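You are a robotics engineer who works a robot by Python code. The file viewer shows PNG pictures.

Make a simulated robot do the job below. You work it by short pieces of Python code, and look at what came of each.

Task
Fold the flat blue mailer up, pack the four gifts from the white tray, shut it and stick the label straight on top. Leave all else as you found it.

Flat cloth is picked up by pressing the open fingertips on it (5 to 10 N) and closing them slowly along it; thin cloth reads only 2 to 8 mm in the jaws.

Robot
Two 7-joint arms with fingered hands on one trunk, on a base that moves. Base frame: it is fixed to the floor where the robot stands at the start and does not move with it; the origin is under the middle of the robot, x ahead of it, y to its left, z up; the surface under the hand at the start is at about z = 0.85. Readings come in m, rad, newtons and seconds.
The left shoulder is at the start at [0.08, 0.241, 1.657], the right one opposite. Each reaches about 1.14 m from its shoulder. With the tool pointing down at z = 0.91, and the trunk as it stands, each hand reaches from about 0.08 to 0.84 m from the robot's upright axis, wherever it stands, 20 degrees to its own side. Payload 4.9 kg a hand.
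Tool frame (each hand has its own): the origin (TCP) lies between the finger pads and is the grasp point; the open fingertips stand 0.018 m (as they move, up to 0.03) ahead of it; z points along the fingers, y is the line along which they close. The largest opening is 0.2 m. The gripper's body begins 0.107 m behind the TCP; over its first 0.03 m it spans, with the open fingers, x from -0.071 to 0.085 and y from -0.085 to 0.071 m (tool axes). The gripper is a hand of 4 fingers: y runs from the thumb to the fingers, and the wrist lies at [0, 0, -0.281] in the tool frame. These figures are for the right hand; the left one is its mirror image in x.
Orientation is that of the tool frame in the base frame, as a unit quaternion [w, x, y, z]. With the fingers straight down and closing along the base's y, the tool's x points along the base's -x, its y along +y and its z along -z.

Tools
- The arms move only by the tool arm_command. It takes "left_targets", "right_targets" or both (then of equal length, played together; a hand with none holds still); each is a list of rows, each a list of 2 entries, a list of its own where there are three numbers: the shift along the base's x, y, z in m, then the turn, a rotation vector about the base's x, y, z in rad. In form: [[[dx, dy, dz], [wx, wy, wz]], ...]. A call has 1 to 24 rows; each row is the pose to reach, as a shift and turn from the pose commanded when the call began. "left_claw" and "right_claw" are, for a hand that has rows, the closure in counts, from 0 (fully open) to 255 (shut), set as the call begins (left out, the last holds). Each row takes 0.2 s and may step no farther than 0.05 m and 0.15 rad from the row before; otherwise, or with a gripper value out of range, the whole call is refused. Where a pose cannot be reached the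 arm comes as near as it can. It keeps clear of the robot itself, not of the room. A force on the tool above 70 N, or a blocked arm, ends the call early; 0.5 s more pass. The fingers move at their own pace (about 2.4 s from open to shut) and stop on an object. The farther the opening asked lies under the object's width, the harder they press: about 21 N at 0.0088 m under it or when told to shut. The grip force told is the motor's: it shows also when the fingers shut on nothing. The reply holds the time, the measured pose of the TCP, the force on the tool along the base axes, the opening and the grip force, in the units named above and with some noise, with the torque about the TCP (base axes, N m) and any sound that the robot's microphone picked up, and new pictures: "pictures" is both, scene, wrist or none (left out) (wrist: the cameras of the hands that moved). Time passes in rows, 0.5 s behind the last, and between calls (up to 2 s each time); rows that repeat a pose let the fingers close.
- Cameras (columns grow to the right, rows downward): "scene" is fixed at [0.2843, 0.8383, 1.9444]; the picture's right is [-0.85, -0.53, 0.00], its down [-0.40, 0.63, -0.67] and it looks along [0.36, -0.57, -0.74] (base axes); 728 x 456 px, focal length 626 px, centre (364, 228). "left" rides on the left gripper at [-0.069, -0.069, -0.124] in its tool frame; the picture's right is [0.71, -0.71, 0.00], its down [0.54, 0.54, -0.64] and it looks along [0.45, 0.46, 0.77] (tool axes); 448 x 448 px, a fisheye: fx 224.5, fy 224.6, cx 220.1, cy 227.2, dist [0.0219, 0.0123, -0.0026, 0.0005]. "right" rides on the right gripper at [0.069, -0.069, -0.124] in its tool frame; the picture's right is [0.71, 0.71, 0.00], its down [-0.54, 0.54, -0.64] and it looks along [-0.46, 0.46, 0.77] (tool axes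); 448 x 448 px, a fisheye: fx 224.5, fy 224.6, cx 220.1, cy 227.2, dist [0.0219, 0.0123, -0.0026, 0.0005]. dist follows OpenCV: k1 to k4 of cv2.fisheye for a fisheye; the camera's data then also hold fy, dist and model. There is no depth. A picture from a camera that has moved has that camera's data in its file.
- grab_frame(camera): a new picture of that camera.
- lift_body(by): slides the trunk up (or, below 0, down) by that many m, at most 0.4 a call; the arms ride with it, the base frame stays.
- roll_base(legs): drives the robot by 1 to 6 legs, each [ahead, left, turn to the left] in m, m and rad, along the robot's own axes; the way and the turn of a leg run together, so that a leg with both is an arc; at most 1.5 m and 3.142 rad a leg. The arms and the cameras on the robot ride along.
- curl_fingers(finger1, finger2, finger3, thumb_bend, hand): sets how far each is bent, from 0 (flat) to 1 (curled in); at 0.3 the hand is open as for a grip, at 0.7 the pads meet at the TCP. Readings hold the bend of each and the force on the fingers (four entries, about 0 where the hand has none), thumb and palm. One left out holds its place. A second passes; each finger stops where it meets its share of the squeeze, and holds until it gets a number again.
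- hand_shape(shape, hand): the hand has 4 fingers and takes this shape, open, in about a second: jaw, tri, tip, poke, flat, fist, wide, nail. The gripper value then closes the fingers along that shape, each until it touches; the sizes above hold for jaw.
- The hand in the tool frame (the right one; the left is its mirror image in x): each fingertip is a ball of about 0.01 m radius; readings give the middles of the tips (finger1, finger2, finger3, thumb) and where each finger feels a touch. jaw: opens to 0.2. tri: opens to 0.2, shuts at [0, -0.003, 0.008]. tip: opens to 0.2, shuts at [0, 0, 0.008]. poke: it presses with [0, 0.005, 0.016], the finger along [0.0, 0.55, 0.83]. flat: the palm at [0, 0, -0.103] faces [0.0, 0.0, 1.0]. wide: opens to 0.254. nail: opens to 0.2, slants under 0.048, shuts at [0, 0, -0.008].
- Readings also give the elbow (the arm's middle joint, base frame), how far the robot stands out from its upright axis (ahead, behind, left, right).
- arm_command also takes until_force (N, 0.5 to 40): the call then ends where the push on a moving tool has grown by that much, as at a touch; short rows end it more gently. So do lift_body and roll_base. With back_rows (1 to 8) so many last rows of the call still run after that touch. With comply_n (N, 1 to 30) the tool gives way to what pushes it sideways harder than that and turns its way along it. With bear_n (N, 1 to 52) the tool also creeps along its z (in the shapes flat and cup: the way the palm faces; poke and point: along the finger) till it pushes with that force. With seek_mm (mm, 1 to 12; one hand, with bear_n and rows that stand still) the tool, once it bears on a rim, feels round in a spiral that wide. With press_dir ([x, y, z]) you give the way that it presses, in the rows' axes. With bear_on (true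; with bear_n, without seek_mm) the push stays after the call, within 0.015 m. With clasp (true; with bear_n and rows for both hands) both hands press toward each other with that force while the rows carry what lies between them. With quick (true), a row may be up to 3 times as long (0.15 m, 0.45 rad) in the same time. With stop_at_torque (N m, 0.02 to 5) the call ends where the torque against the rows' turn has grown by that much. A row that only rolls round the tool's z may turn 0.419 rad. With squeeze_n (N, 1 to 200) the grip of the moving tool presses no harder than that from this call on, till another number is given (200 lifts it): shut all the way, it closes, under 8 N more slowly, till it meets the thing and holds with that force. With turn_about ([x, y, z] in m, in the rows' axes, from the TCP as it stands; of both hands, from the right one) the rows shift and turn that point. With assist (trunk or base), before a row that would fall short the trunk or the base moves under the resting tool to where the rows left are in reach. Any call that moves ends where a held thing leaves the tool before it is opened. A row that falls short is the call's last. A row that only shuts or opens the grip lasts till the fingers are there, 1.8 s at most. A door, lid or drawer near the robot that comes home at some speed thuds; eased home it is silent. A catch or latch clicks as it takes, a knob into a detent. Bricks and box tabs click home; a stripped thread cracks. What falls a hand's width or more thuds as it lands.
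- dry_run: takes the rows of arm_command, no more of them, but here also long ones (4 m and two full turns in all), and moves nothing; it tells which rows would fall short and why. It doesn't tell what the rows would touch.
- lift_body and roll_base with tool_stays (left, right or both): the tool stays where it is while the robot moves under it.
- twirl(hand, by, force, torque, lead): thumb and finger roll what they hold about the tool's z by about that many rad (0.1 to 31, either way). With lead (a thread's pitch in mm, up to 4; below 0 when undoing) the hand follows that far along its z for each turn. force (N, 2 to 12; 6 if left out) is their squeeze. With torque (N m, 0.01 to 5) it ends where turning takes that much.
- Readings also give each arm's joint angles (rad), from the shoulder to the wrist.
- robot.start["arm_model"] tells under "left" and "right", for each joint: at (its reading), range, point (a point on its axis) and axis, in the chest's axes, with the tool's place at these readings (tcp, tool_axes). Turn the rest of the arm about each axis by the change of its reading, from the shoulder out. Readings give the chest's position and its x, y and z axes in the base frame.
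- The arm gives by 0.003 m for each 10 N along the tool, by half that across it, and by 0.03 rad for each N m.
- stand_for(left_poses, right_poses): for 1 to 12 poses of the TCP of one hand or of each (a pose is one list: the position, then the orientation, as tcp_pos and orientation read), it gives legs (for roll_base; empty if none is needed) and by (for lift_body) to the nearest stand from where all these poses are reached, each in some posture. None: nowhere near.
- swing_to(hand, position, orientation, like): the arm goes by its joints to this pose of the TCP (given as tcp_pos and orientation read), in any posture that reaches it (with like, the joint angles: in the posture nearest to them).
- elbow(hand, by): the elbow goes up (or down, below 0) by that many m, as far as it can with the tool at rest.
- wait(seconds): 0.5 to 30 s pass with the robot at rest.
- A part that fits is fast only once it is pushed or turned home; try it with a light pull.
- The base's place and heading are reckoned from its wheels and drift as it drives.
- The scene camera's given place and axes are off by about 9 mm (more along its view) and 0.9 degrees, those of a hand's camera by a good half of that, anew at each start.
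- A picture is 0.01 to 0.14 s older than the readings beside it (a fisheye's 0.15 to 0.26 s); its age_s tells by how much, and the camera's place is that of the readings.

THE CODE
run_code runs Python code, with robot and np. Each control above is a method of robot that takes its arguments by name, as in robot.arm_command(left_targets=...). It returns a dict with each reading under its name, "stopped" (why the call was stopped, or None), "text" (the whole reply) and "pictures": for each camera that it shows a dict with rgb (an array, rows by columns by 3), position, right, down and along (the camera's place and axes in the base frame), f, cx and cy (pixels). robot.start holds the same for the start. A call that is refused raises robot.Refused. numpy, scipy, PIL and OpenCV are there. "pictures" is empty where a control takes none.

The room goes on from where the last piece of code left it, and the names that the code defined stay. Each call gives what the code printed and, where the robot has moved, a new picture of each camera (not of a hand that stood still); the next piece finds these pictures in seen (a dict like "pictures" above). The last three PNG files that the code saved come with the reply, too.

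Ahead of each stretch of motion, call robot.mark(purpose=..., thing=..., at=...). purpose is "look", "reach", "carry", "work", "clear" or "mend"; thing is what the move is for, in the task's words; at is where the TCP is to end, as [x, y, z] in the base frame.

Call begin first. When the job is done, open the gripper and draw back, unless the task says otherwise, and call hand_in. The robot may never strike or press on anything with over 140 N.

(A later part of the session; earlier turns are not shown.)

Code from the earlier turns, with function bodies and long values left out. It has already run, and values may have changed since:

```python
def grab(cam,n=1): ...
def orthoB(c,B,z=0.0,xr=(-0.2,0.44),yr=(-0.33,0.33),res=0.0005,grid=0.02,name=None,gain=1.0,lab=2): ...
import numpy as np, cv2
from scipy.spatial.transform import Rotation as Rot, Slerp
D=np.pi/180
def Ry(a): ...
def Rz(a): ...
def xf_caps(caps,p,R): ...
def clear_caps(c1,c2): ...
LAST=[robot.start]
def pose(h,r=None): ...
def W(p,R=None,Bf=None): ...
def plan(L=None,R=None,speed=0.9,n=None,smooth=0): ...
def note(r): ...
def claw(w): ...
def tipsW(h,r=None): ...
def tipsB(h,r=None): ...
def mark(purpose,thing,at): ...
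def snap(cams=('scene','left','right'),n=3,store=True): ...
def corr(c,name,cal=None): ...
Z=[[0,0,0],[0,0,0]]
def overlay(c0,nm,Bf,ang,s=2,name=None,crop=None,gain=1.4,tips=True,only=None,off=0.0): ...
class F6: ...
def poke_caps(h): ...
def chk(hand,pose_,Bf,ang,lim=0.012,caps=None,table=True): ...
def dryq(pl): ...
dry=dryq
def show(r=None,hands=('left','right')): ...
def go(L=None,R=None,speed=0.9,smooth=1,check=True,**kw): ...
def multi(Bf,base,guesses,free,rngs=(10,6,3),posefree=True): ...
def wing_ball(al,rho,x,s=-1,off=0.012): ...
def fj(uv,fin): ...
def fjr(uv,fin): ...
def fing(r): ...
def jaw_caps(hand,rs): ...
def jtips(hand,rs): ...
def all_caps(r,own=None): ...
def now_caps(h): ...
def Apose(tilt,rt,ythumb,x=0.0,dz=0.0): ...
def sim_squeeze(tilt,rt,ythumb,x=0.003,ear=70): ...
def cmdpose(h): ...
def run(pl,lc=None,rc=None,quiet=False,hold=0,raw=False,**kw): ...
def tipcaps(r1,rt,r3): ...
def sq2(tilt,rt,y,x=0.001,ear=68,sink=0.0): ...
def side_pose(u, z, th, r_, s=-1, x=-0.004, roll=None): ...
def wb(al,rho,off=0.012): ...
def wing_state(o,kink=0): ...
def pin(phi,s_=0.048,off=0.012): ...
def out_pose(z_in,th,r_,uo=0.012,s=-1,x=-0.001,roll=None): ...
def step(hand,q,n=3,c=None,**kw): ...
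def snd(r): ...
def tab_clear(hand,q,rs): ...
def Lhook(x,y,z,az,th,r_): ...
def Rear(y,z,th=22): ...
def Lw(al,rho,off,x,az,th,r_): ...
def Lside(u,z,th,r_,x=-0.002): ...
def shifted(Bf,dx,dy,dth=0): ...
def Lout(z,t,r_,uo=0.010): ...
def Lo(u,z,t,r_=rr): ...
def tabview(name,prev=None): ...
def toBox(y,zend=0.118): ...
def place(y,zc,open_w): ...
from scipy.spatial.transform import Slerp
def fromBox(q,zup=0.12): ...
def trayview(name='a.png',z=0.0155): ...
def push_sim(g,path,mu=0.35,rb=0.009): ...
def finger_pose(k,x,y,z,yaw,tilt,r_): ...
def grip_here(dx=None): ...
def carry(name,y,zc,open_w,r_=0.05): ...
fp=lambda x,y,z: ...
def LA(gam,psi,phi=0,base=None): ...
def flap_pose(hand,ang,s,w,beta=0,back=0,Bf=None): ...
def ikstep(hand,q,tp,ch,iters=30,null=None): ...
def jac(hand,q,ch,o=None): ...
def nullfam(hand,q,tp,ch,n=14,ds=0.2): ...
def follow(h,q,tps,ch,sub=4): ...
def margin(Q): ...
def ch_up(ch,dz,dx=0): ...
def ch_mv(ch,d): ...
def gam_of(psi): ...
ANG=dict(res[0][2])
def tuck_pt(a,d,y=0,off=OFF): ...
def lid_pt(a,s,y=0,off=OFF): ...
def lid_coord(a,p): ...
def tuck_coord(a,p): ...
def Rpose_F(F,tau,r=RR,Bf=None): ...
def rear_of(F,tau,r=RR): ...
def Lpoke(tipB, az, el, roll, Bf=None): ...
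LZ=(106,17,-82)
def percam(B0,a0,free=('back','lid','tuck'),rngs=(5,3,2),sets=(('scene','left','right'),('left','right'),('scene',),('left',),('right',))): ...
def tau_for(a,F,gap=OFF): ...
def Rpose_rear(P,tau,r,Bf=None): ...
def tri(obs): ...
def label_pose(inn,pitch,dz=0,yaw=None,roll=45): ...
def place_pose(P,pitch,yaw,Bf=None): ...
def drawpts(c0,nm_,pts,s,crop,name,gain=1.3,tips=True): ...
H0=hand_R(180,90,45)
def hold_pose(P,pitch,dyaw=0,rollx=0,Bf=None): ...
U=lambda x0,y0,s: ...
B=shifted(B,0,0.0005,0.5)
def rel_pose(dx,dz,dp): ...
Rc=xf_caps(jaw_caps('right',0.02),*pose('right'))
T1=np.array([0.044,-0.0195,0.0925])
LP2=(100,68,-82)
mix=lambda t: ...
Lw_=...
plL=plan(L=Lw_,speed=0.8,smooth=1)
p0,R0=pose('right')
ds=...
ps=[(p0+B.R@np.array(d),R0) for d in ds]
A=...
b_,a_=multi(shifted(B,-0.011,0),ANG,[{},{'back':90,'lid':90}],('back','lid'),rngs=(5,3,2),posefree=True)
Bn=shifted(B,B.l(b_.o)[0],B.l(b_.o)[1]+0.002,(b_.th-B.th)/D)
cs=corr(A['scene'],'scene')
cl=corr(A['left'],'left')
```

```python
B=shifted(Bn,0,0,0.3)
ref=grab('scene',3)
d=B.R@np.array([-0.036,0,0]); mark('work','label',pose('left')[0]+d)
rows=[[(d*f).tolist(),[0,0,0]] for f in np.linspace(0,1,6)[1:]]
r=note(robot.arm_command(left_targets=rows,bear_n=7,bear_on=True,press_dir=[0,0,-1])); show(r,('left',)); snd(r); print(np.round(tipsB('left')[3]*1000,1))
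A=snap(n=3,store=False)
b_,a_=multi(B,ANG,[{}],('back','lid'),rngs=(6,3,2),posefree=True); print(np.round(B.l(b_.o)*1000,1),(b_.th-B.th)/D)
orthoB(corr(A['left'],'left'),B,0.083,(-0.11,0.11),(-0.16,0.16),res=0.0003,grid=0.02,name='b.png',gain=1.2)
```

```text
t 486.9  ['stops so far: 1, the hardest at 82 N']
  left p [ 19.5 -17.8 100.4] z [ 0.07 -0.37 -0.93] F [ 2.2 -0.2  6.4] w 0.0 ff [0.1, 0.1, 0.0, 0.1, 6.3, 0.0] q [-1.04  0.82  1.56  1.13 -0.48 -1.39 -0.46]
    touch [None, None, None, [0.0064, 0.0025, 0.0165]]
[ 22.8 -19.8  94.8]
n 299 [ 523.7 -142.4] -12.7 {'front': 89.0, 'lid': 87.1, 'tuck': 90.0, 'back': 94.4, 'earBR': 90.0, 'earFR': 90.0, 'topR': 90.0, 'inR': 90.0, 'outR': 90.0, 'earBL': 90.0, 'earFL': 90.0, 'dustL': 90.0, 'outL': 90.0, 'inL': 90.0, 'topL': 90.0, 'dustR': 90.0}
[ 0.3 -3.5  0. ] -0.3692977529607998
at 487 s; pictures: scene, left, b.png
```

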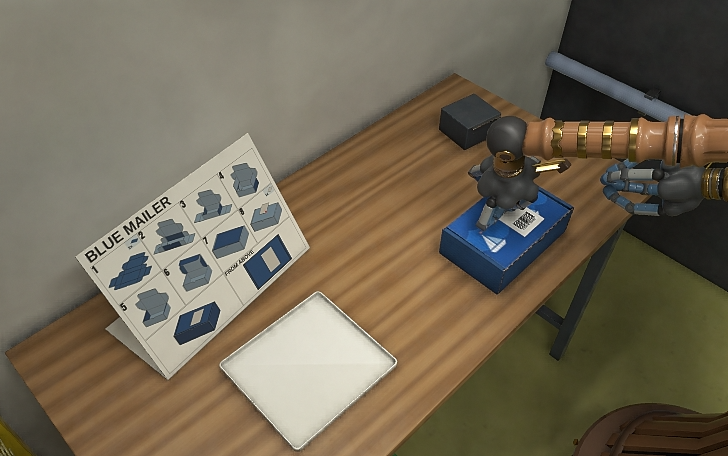

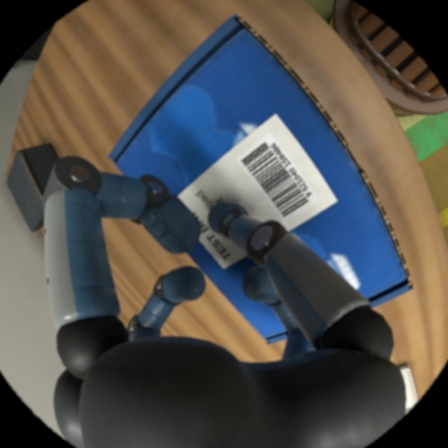

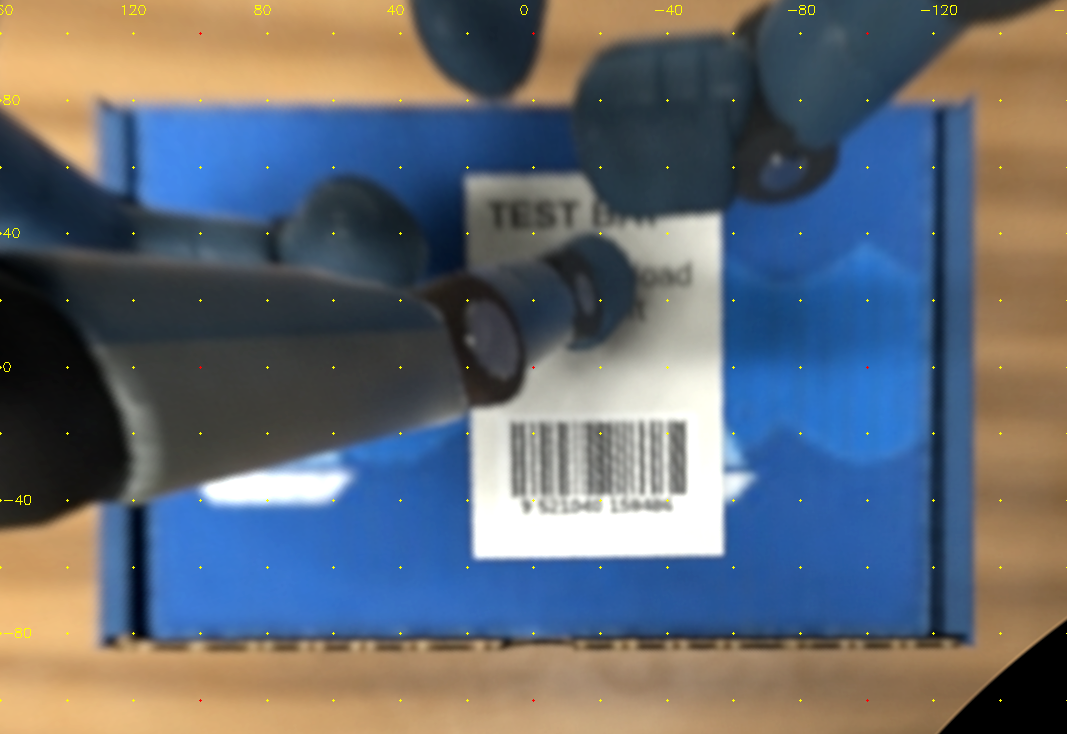

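```python
t0=tipsB('left')[3]
def path_rows(pts,stepl):
    out=[]; prev=np.zeros(2)
    for p in pts:
        p=np.array(p,float); n=max(1,int(np.ceil(np.linalg.norm(p-prev)/stepl)))
        out+=[prev+(p-prev)*k/n for k in range(1,n+1)]; prev=p
    return [[(B.R@np.r_[v,0]).tolist(),[0,0,0]] for v in out]
x0=0.018  # commanded x of the tip after the first stroke
rows=path_rows([(-0.049-x0,0),(-0.049-x0,-0.027),(0.051-x0,-0.027)],0.0095); print(len(rows))
mark('work','label',pose('left')[0]+np.array(rows[-1][0]))
r=note(robot.arm_command(left_targets=rows,bear_n=8,bear_on=True,press_dir=[0,0,-1])); show(r,('left',)); snd(r); print(np.round(tipsB('left')[3]*1000,1))
if not r['stopped']:
    rows=path_rows([(0,0.055),(-0.099,0.055)],0.0105); rows+=[rows[-1]]
    mark('work','label',pose('left')[0]+np.array(rows[-1][0]))
    r=note(robot.arm_command(left_targets=rows,bear_n=8,press_dir=[0,0,-1])); show(r,('left',)); snd(r); print(np.round(tipsB('left')[3]*1000,1))
A=snap(n=3,store=False)
orthoB(corr(A['left'],'left'),B,0.083,(-0.11,0.11),(-0.16,0.16),res=0.0003,grid=0.02,name='b.png',gain=1.2)
```

```text
22
t 491.8  ['stops so far: 1, the hardest at 82 N']
  left p [ 49.8 -44.3 102.5] z [ 0.06 -0.37 -0.93] F [-3.3  0.7  9.4] w 0.0 ff [0.0, 0.0, 0.0, 0.1, 9.0, 0.0] q [-0.94  0.84  1.46  0.96 -0.5  -1.33 -0.38]
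    touch [None, None, None, [0.0059, -0.0009, 0.0186]]
[ 50.5 -46.2  95.2]
t 495.5  ['stops so far: 1, the hardest at 82 N']
  left p [-46.   10.9  99.5] z [ 0.07 -0.37 -0.93] F [ 2.5 -1.2  8.3] w 0.0 ff [0.2, 0.0, 0.0, 0.0, 8.1, 0.0] q [-1.22  0.68  1.6   1.38 -0.32 -1.52 -0.48]
    touch [None, None, None, [0.0055, -0.0015, 0.0192]]
[-45.3   9.   92.2]
at 495 s; pictures: scene, left, b.png
```

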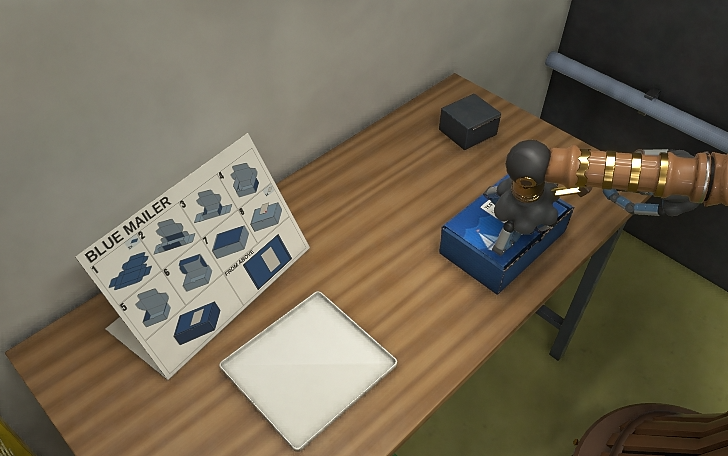

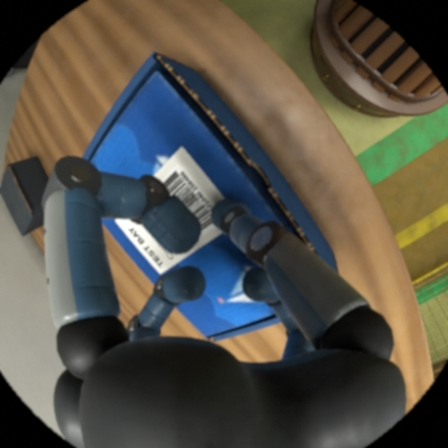

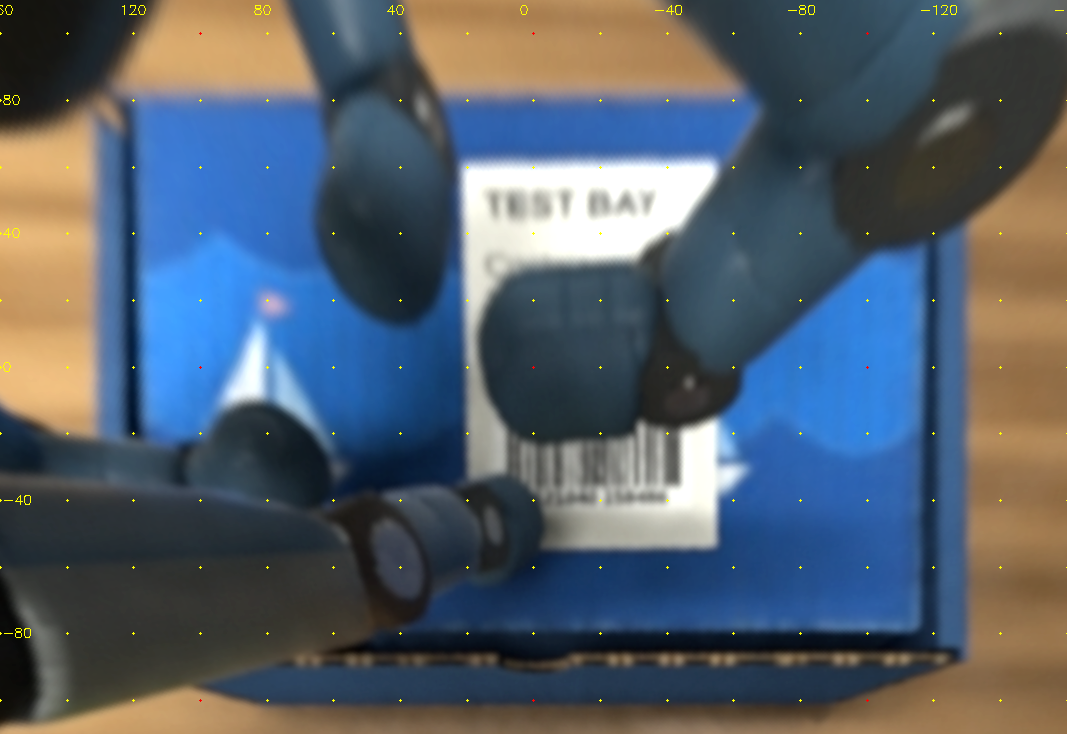

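```python
o1=[]
for g in({},{'front':85,'back':89,'lid':91}):
    o1+=percam(B,{**ANG,**g},free=('front','back','lid'),rngs=(5,3,2),sets=(('scene','left','right'),('scene',),('left',)))
overlay(A['scene'],'scene',B,None,s=7,crop=(432,170,582,300),name='a.png',tips=False,gain=1.8)
overlay(A['left'],'left',B,None,s=4,crop=(120,30,360,300),name='b.png',tips=False,gain=1.8)
overlay(A['right'],'right',B,None,s=5,crop=(190,100,350,300),name='c.png',tips=False,gain=2.2)
```

```text
('scene', 'left', 'right') 258 [-0.5  0.7] -0.0 {'front': 86.4, 'back': 94.0, 'lid': 86.3}
('scene',) 170 [ 0.2 -4.3] -0.1 {'front': 85.8, 'back': 94.6, 'lid': 86.2}
('left',) 106 [-5.2  4.1] -0.2 {'front': 87.8, 'back': 87.4, 'lid': 90.7}
('scene', 'left', 'right') 249 [-0.5  0.8] -0.0 {'front': 86.2, 'back': 89.4, 'lid': 90.4}
('scene',) 145 [ 0.1 -4.5] -0.1 {'front': 86.0, 'back': 86.6, 'lid': 94.5}
('left',) 85 [-4.  4.] -0.1 {'front': 86.8, 'back': 87.7, 'lid': 90.6}
at 495 s; pictures: a.png, b.png, c.png
```

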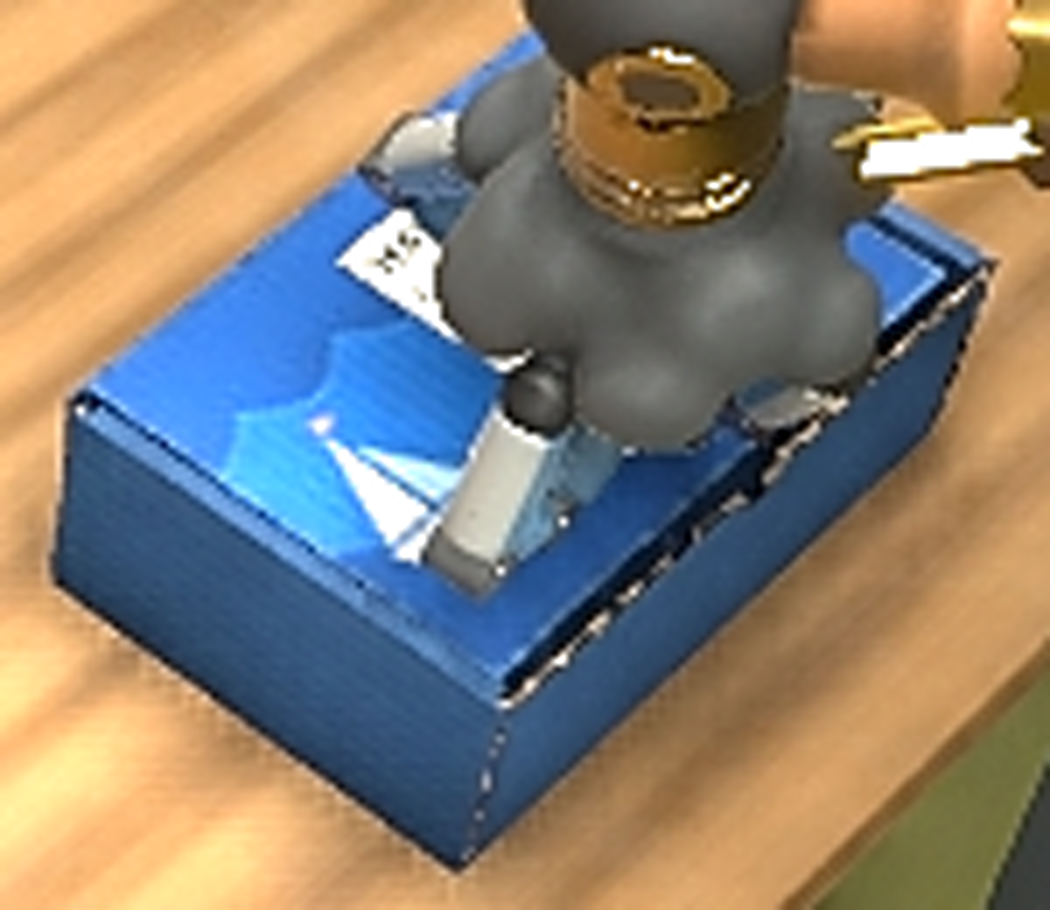

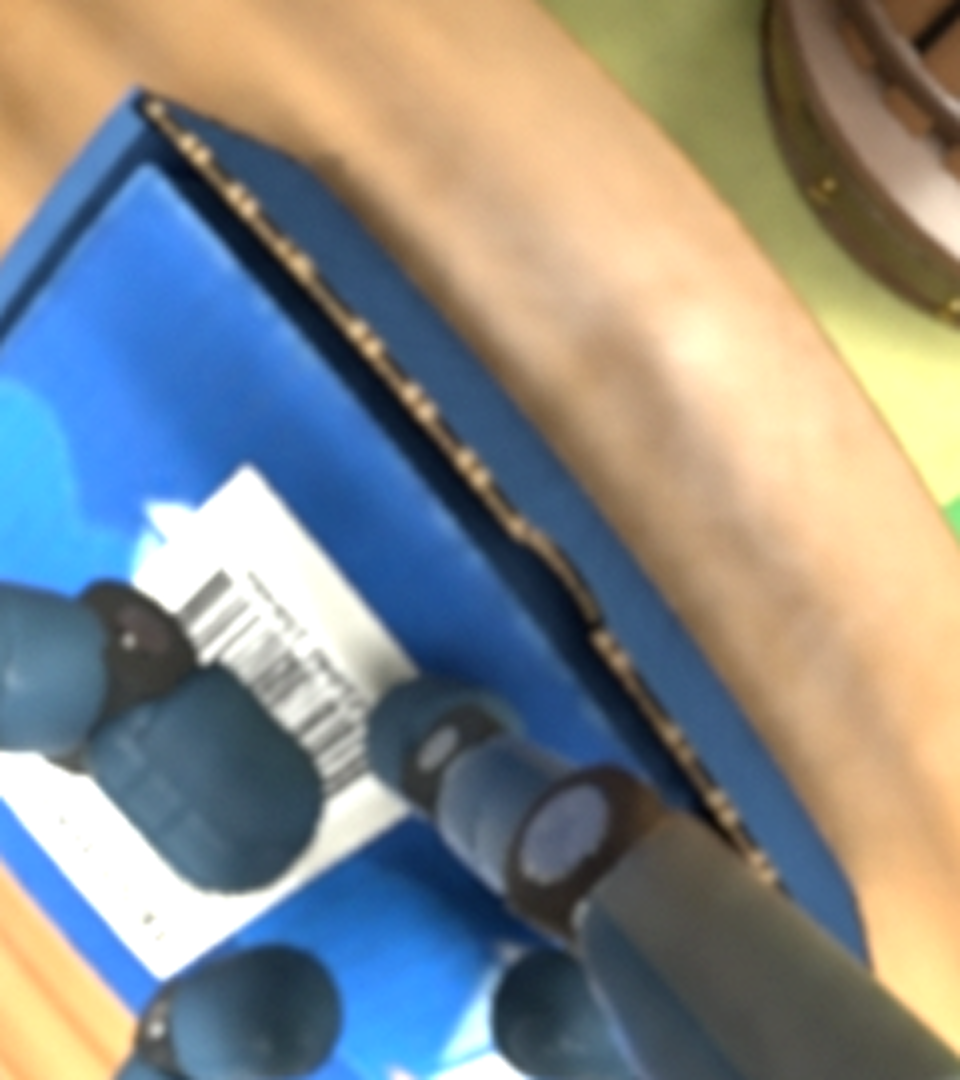

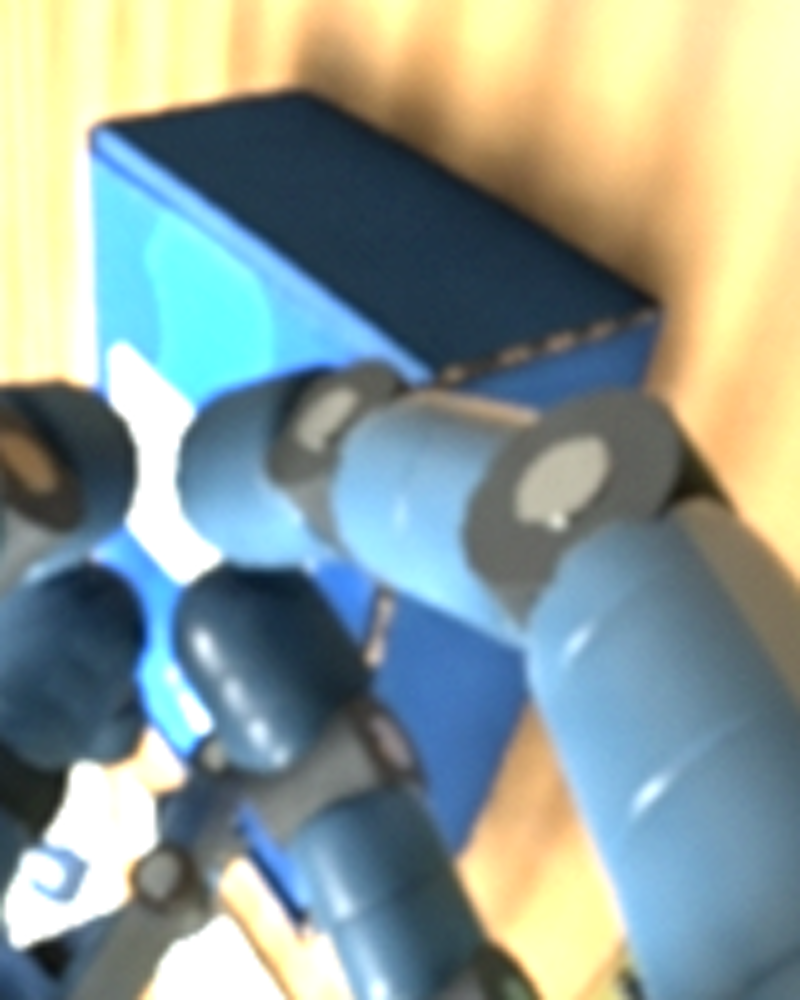

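```python
ANG.update(front=86,back=90,lid=90)
tt=np.array(LAST[0]['right_fingertips']); Rb=B.R.T@pose('right')[1]; Rb=Rz(0)@Ry(25)@H0
off=(Rb@tt.T).T; up2=off[np.argsort(-off[:,2])[:2]].mean(0); print(np.round(off*1000,1),up2)
def push_pose(xc,y=-0.045,z=0.070): return W(np.array([xc,y,z])-up2,Rb)
qA=push_pose(-0.108); qE=push_pose(-0.0905)
p0,R0=pose('right')
Rw_=[W(B.l(p0)+[-0.003,0.05,-0.06],Slerp([0,1],Rot.from_matrix([B.R.T@R0,Rb]))(0.6).as_matrix()),push_pose(-0.122,-0.055,0.076),qA]
plR=plan(R=Rw_,speed=0.7,smooth=1); Lc=xf_caps(poke_caps('left'),*pose('left'))
for q_ in plR['right']+[qE]: print(np.round(B.l(q_[0])*1000),chk('right',q_,B,ANG,caps=jaw_caps('right',0.0165),lim=0.015),clear_caps(Lc,xf_caps(jaw_caps('right',0.0165),*q_))[0])
dryq({'right':plR['right']+[qE]})
```

```text
[[  2.7 -10.3 -13.7]
 [  2.   11.5 -13.4]
 [ 12.   11.4   6.8]
 [ 12.6 -11.7   8.2]] [ 0.01231574 -0.00017678  0.00748157]
[-137. -138.  154.] {} 77.2
[-137. -116.  128.] {} 67.8
[-137.  -92.  103.] {} 69.7
[-132.  -68.   81.] {} 74.4
[-120.  -45.   63.] {'front': (9.3, 10)} 57.1
[-103.  -45.   63.] {'front': (-8.1, 14), 'lid': (5.2, 14), 'tuck': (0.6, 14)} 43.2
DRY ['every row is in reach']
at 495 s; pictures: scene
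```

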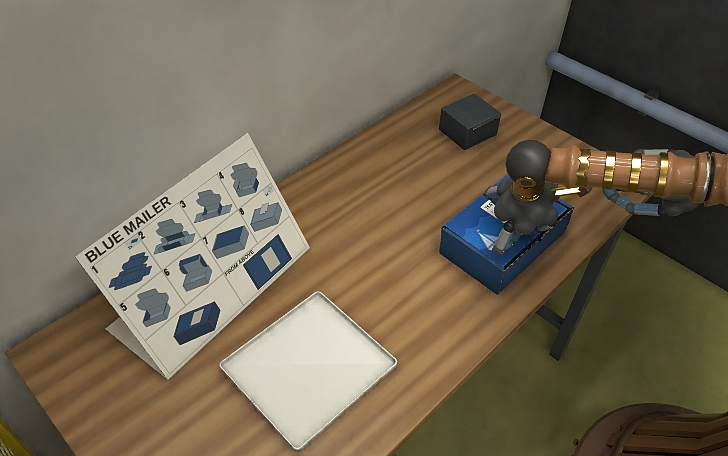

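```python
mark('mend','front wall of the mailer',pose('left')[0])
r=note(robot.arm_command(left_targets=[Z]*3,bear_n=16,bear_on=True,press_dir=[0,0,-1])); show(r,('left',))
qE=push_pose(-0.093); mark('mend','front wall of the mailer',qE[0])
r=run(plR)
r=run(plan(R=[qE],n=5),until_force=9,hold=2); show(r,('left',)); snd(r); print(np.round(tipsB('right')*1000,1))
A=snap(n=3,store=False)
o1=percam(B,{**ANG,'front':88},free=('front','back','lid'),rngs=(5,3,2),sets=(('scene','left','right'),('scene',)))
overlay(A['scene'],'scene',B,None,s=7,crop=(432,170,582,300),name='a.png',tips=False,gain=1.8)
overlay(A['left'],'left',B,None,s=4,crop=(120,30,360,300),name='b.png',tips=False,gain=1.8)
```

```text
t 496.5  ['stops so far: 1, the hardest at 82 N']
  left p [-47.4  10.7  98.4] z [ 0.07 -0.37 -0.93] F [ 0.2 -0.2 13.3] w 0.0 ff [0.1, 0.1, 0.0, 0.0, 14.1, 0.1] q [-1.21  0.68  1.6   1.37 -0.32 -1.52 -0.48]
    touch [None, None, None, [0.0068, 0.0003, 0.0187]]
t 497.9  ['stops so far: 1, the hardest at 82 N']
  right p [-119.7  -43.3   63.9] z [ 0.91 -0.   -0.42] F [-0.1  0.5 -0.1] w 0.0131 ff [0.0, 0.0, 0.0, 0.0, 0.0, 0.0] q [-0.04 -0.32 -0.5   1.47 -1.51 -0.72 -0.68]
t 499.6  ['stops so far: 1, the hardest at 82 N']
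  right p [-107.9  -44.1   62.7] z [ 0.9   0.   -0.43] F [-4.4 -1.1  1.2] w 0.0135 ff [0.0, 0.1, 0.3, 0.0, 3.6, 0.0] q [-0.03 -0.31 -0.48  1.47 -1.48 -0.7  -0.7 ]
    touch [None, None, [-0.0144, -0.0049, 0.0193], [-0.0055, -0.0159, 0.0187]]
t 499.6  ['stops so far: 1, the hardest at 82 N']
  left p [-48.1  11.4  97.9] z [ 0.07 -0.37 -0.93] F [ 1.1 -0.5 15.4] w 0.0 ff [0.1, 0.0, 0.0, 0.0, 17.0, 0.0] q [-1.21  0.68  1.6   1.37 -0.32 -1.52 -0.47]
    touch [None, None, None, [0.0063, 0.0002, 0.0192]]
[[-105.3  -54.4   48.9]
 [-106.   -32.6   49.3]
 [ -95.9  -32.8   69.5]
 [ -97.3  -54.    69. ]]
('scene', 'left', 'right') 256 [-0.2 -1.4] -0.1 {'front': 86.6, 'back': 86.4, 'lid': 93.6}
('scene',) 130 [-0.4 -4.2] -0.4 {'front': 86.2, 'back': 86.2, 'lid': 94.9}
at 500 s; pictures: scene, right, a.png, b.png
```

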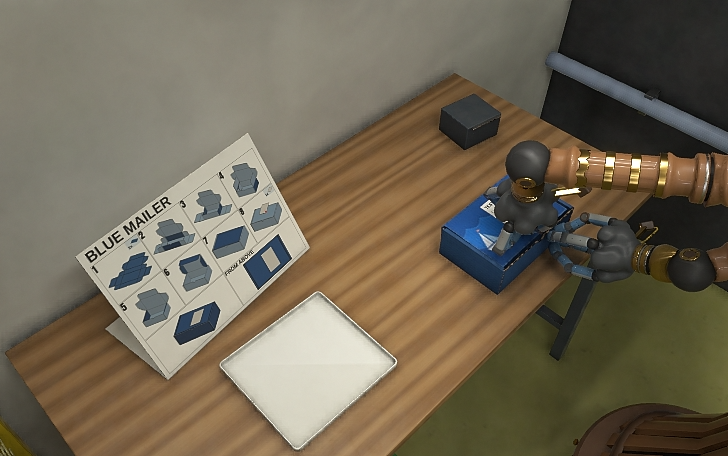

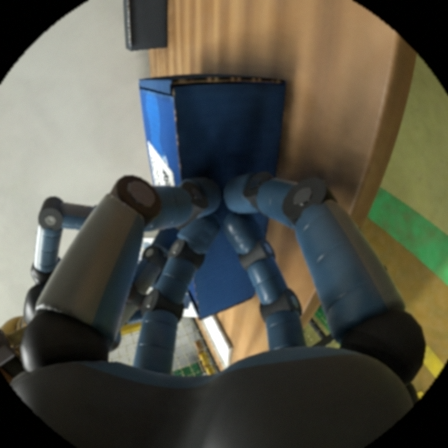

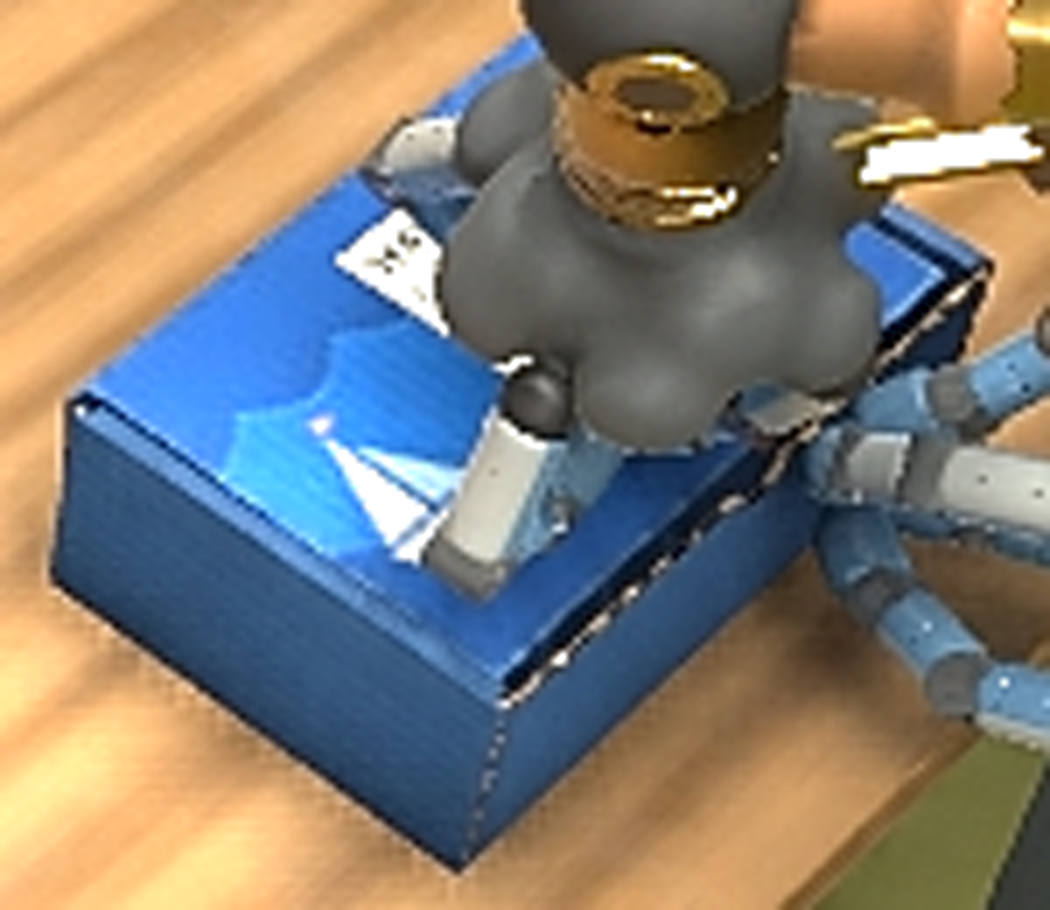

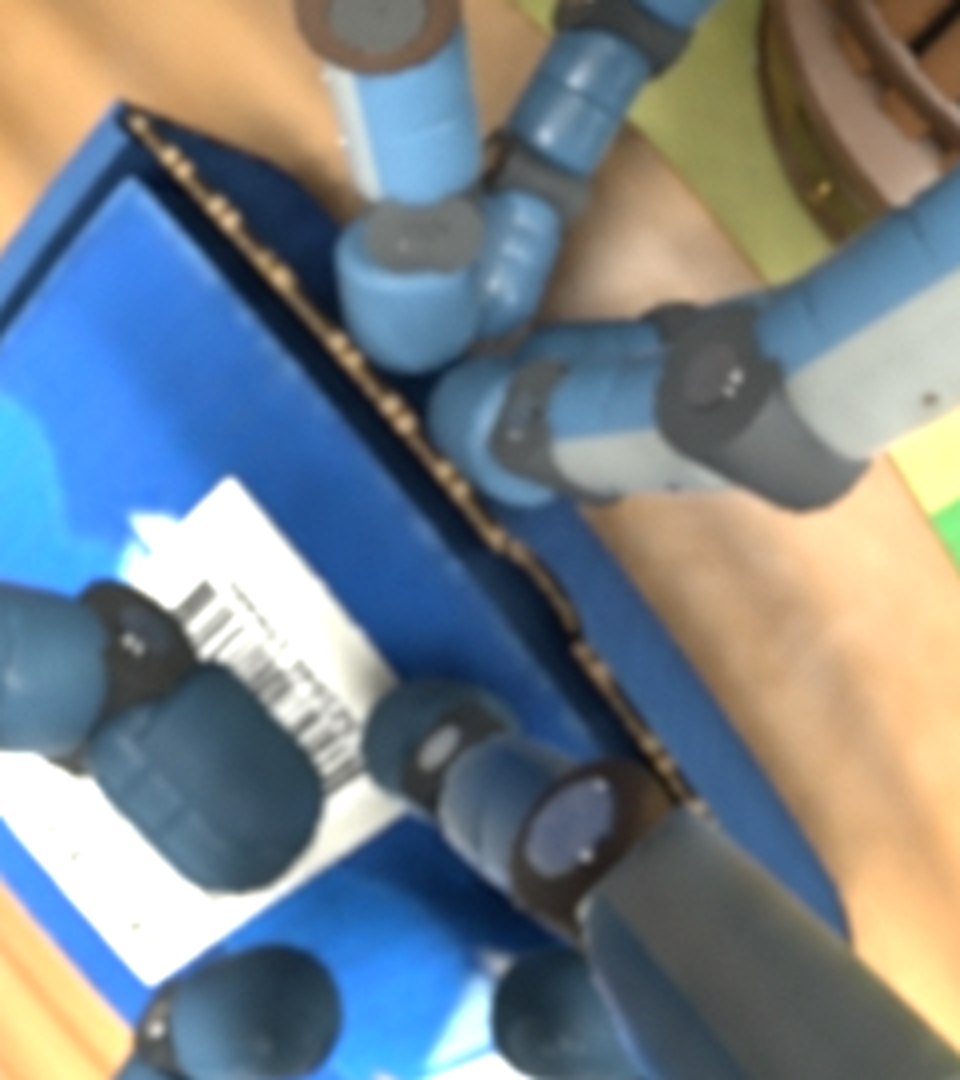

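```python
d=B.R@np.array([-0.009,0,0]); mark('mend','lid of the mailer',pose('left')[0]+d)
rows=[[(d*f).tolist(),[0,0,0]] for f in(0.25,0.5,0.75,1,1)]
r=note(robot.arm_command(left_targets=rows,bear_n=16,press_dir=[0,0,-1])); show(r); snd(r)
A=snap(n=3,store=False)
o1=percam(B,{**ANG,'front':88,'back':90,'lid':90},free=('front','back','lid'),rngs=(5,3,2),sets=(('scene','left','right'),('scene',)))
overlay(A['scene'],'scene',B,None,s=7,crop=(432,170,582,300),name='a.png',tips=False,gain=1.8)
overlay(A['left'],'left',B,None,s=4,crop=(120,30,360,300),name='b.png',tips=False,gain=1.8)
overlay(A['right'],'right',B,None,s=6,crop=(130,55,300,185),name='c.png',tips=False,gain=2.6)
```

```text
t 501.1  ['stops so far: 1, the hardest at 82 N']
  left p [-56.1  10.   98.1] z [ 0.07 -0.37 -0.93] F [ 4.  -0.6 16.4] w 0.0 ff [0.0, 0.0, 0.0, 0.1, 16.3, 0.1] q [-1.24  0.67  1.62  1.4  -0.3  -1.52 -0.48]
    touch [None, None, None, [0.0055, 0.0028, 0.0186]]
  right p [-107.1  -45.4   63.7] z [ 0.9   0.   -0.43] F [-4.8  0.8  0.1] w 0.0124 ff [0.0, 0.0, 0.0, 0.1, 4.4, 0.0] q [-0.03 -0.31 -0.48  1.47 -1.48 -0.7  -0.71]
    touch [None, None, None, [-0.0064, -0.0171, 0.0199]]
('scene', 'left', 'right') 194 [-0.5 -3.1] -0.1 {'front': 88.2, 'back': 88.4, 'lid': 92.8}
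('scene',) 126 [-0.5 -4.3] -0.4 {'front': 87.1, 'back': 88.4, 'lid': 93.2}
at 501 s; pictures: scene, left, a.png, b.png, c.png
```

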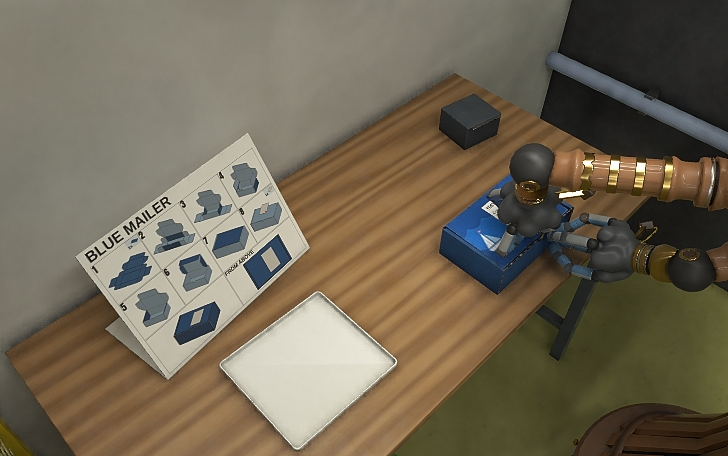

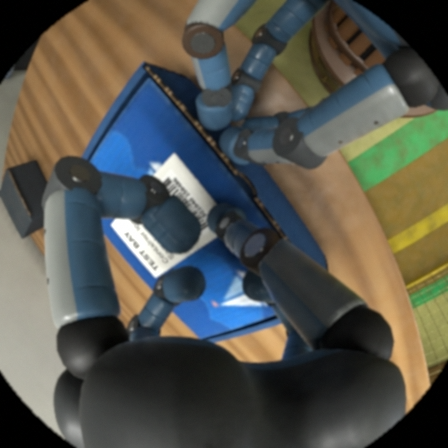

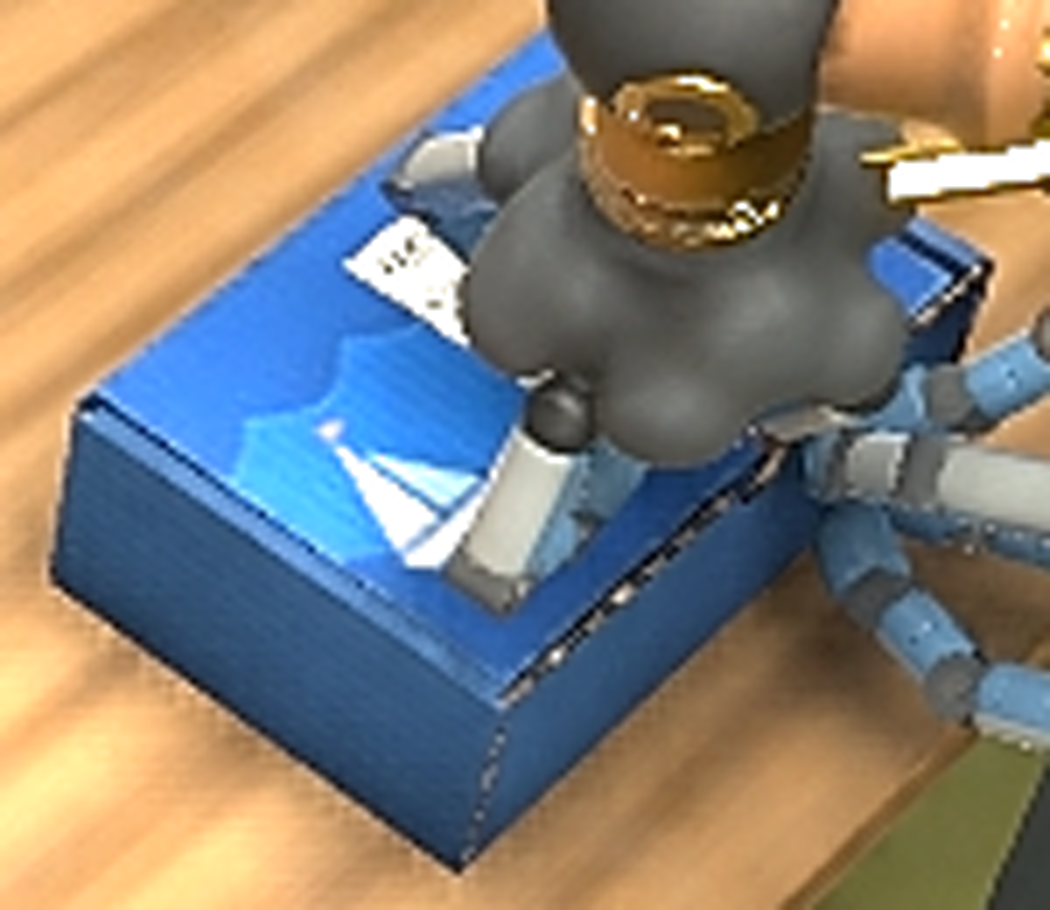

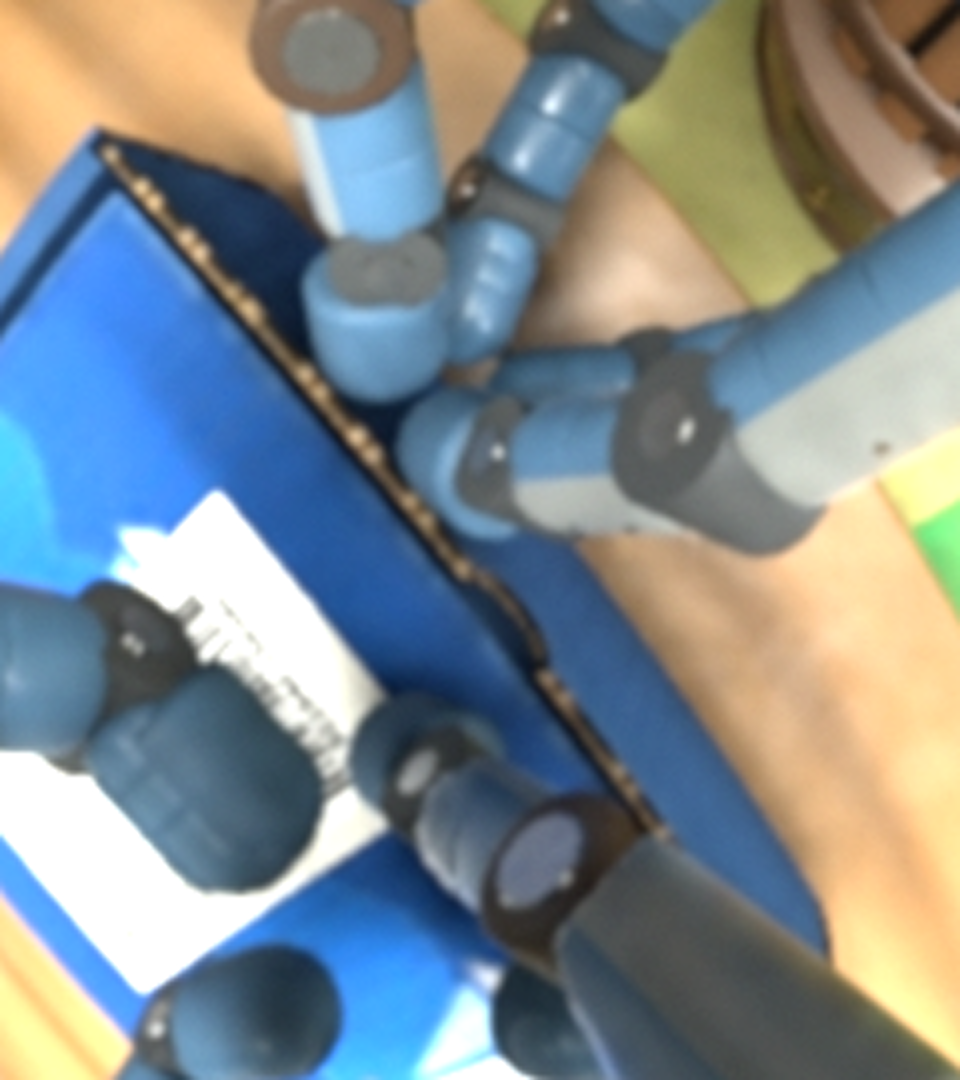

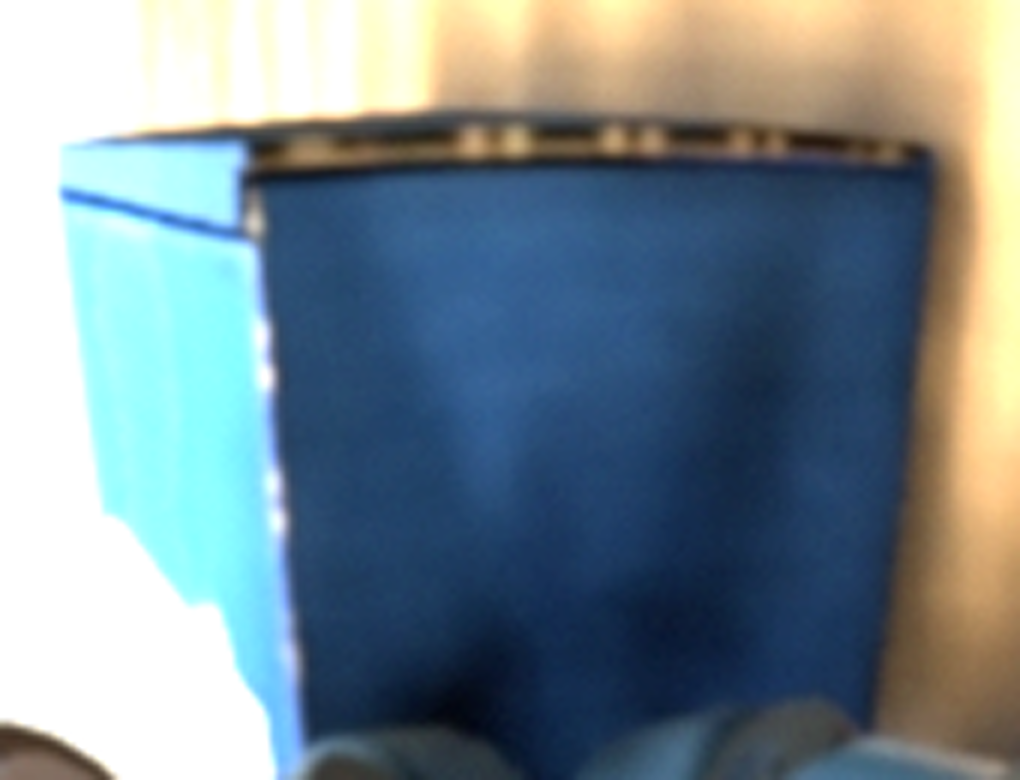

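```python
pl_,Rl=pose('left'); pr_,Rr=pose('right')
Lw_=[(pl_+B.R@np.array(d),Rl) for d in((0,0,0.025),(-0.01,0.04,0.08),(-0.03,0.11,0.12))]
Rw_=[(pr_+B.R@np.array(d),Rr) for d in((-0.02,0,0.004),(-0.04,-0.035,0.055),(-0.045,-0.09,0.11))]
pl=plan(L=Lw_,R=Rw_,speed=0.8,smooth=1)
L2=[(Lw_[-1][0]+B.R@np.array([-0.03,0.12,0.04]),Rl)]; R2_=[(Rw_[-1][0]+B.R@np.array([0.0,-0.10,0.06]),Rr)]
if dryq({'left':pl['left']+L2,'right':pl['right']+R2_}):
    mark('clear','mailer',R2_[0][0])
    r=run(pl)
    r=run(plan(L=L2,R=R2_,speed=0.6),rc=0)
    r=note(robot.hand_shape(shape='jaw',hand='left')); show(r); snd(r)
    A=snap(n=4,store=False); S1=A['scene']
    overlay(A['scene'],'scene',B,None,s=7,crop=(432,165,582,300),name='a.png',tips=False,gain=1.4)
    orthoB(corr(A['scene'],'scene'),B,0.083,(-0.11,0.11),(-0.16,0.16),res=0.0003,grid=0.02,name='b.png',gain=1.2)
```

```text
DRY ['every row is in reach']
t 502.8  ['stops so far: 1, the hardest at 82 N']
  left p [-83.7 120.3 214.9] z [ 0.06 -0.37 -0.93] F [-0.5  0.1  0.5] w 0.0 ff [0.1, 0.1, 0.1, 0.0, 0.1, 0.0] q [-1.18  0.66  1.58  1.74 -0.32 -1.89 -0.61]
  right p [-151.8 -134.3  172.1] z [ 0.9   0.01 -0.43] F [0.8 0.4 0.4] w 0.013 ff [0.0, 0.1, 0.0, 0.0, 0.0, 0.1] q [-0.06 -0.61 -0.29  1.94 -1.25 -0.56 -1.09]
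t 504.3  ['stops so far: 1, the hardest at 82 N']
  left p [-117.8  239.7  259.7] z [ 0.07 -0.38 -0.92] F [ 0.1 -0.4 -0.1] w 0.0 ff [0.0, 0.0, 0.0, 0.0, 0.0, 0.0] q [-0.94  0.76  1.62  1.83 -0.49 -2.02 -0.94]
  right p [-153.2 -236.5  234.7] z [ 0.9   0.   -0.43] F [-0.2  0.3 -1. ] w 0.1436 ff [0.1, 0.1, 0.0, 0.0, 0.1, 0.0] q [-0.2  -0.75 -0.03  2.18 -0.93 -0.52 -1.32]
t 505.5  ['stops so far: 1, the hardest at 82 N']
  left p [-118.   239.8  259.4] z [ 0.07 -0.37 -0.92] F [0.5 0.  0.3] w 0.1893 ff [0.0, 0.1, 0.0, 0.0, 0.0, 0.0] q [-0.94  0.76  1.62  1.83 -0.49 -2.02 -0.94]
  right p [-153.4 -236.7  234.9] z [ 0.91 -0.   -0.43] F [0.8 0.4 0.2] w 0.1999 ff [0.0, 0.0, 0.0, 0.0, 0.0, 0.0] q [-0.2  -0.75 -0.03  2.18 -0.93 -0.52 -1.31]
at 506 s; pictures: scene, right, left, a.png, b.png
```

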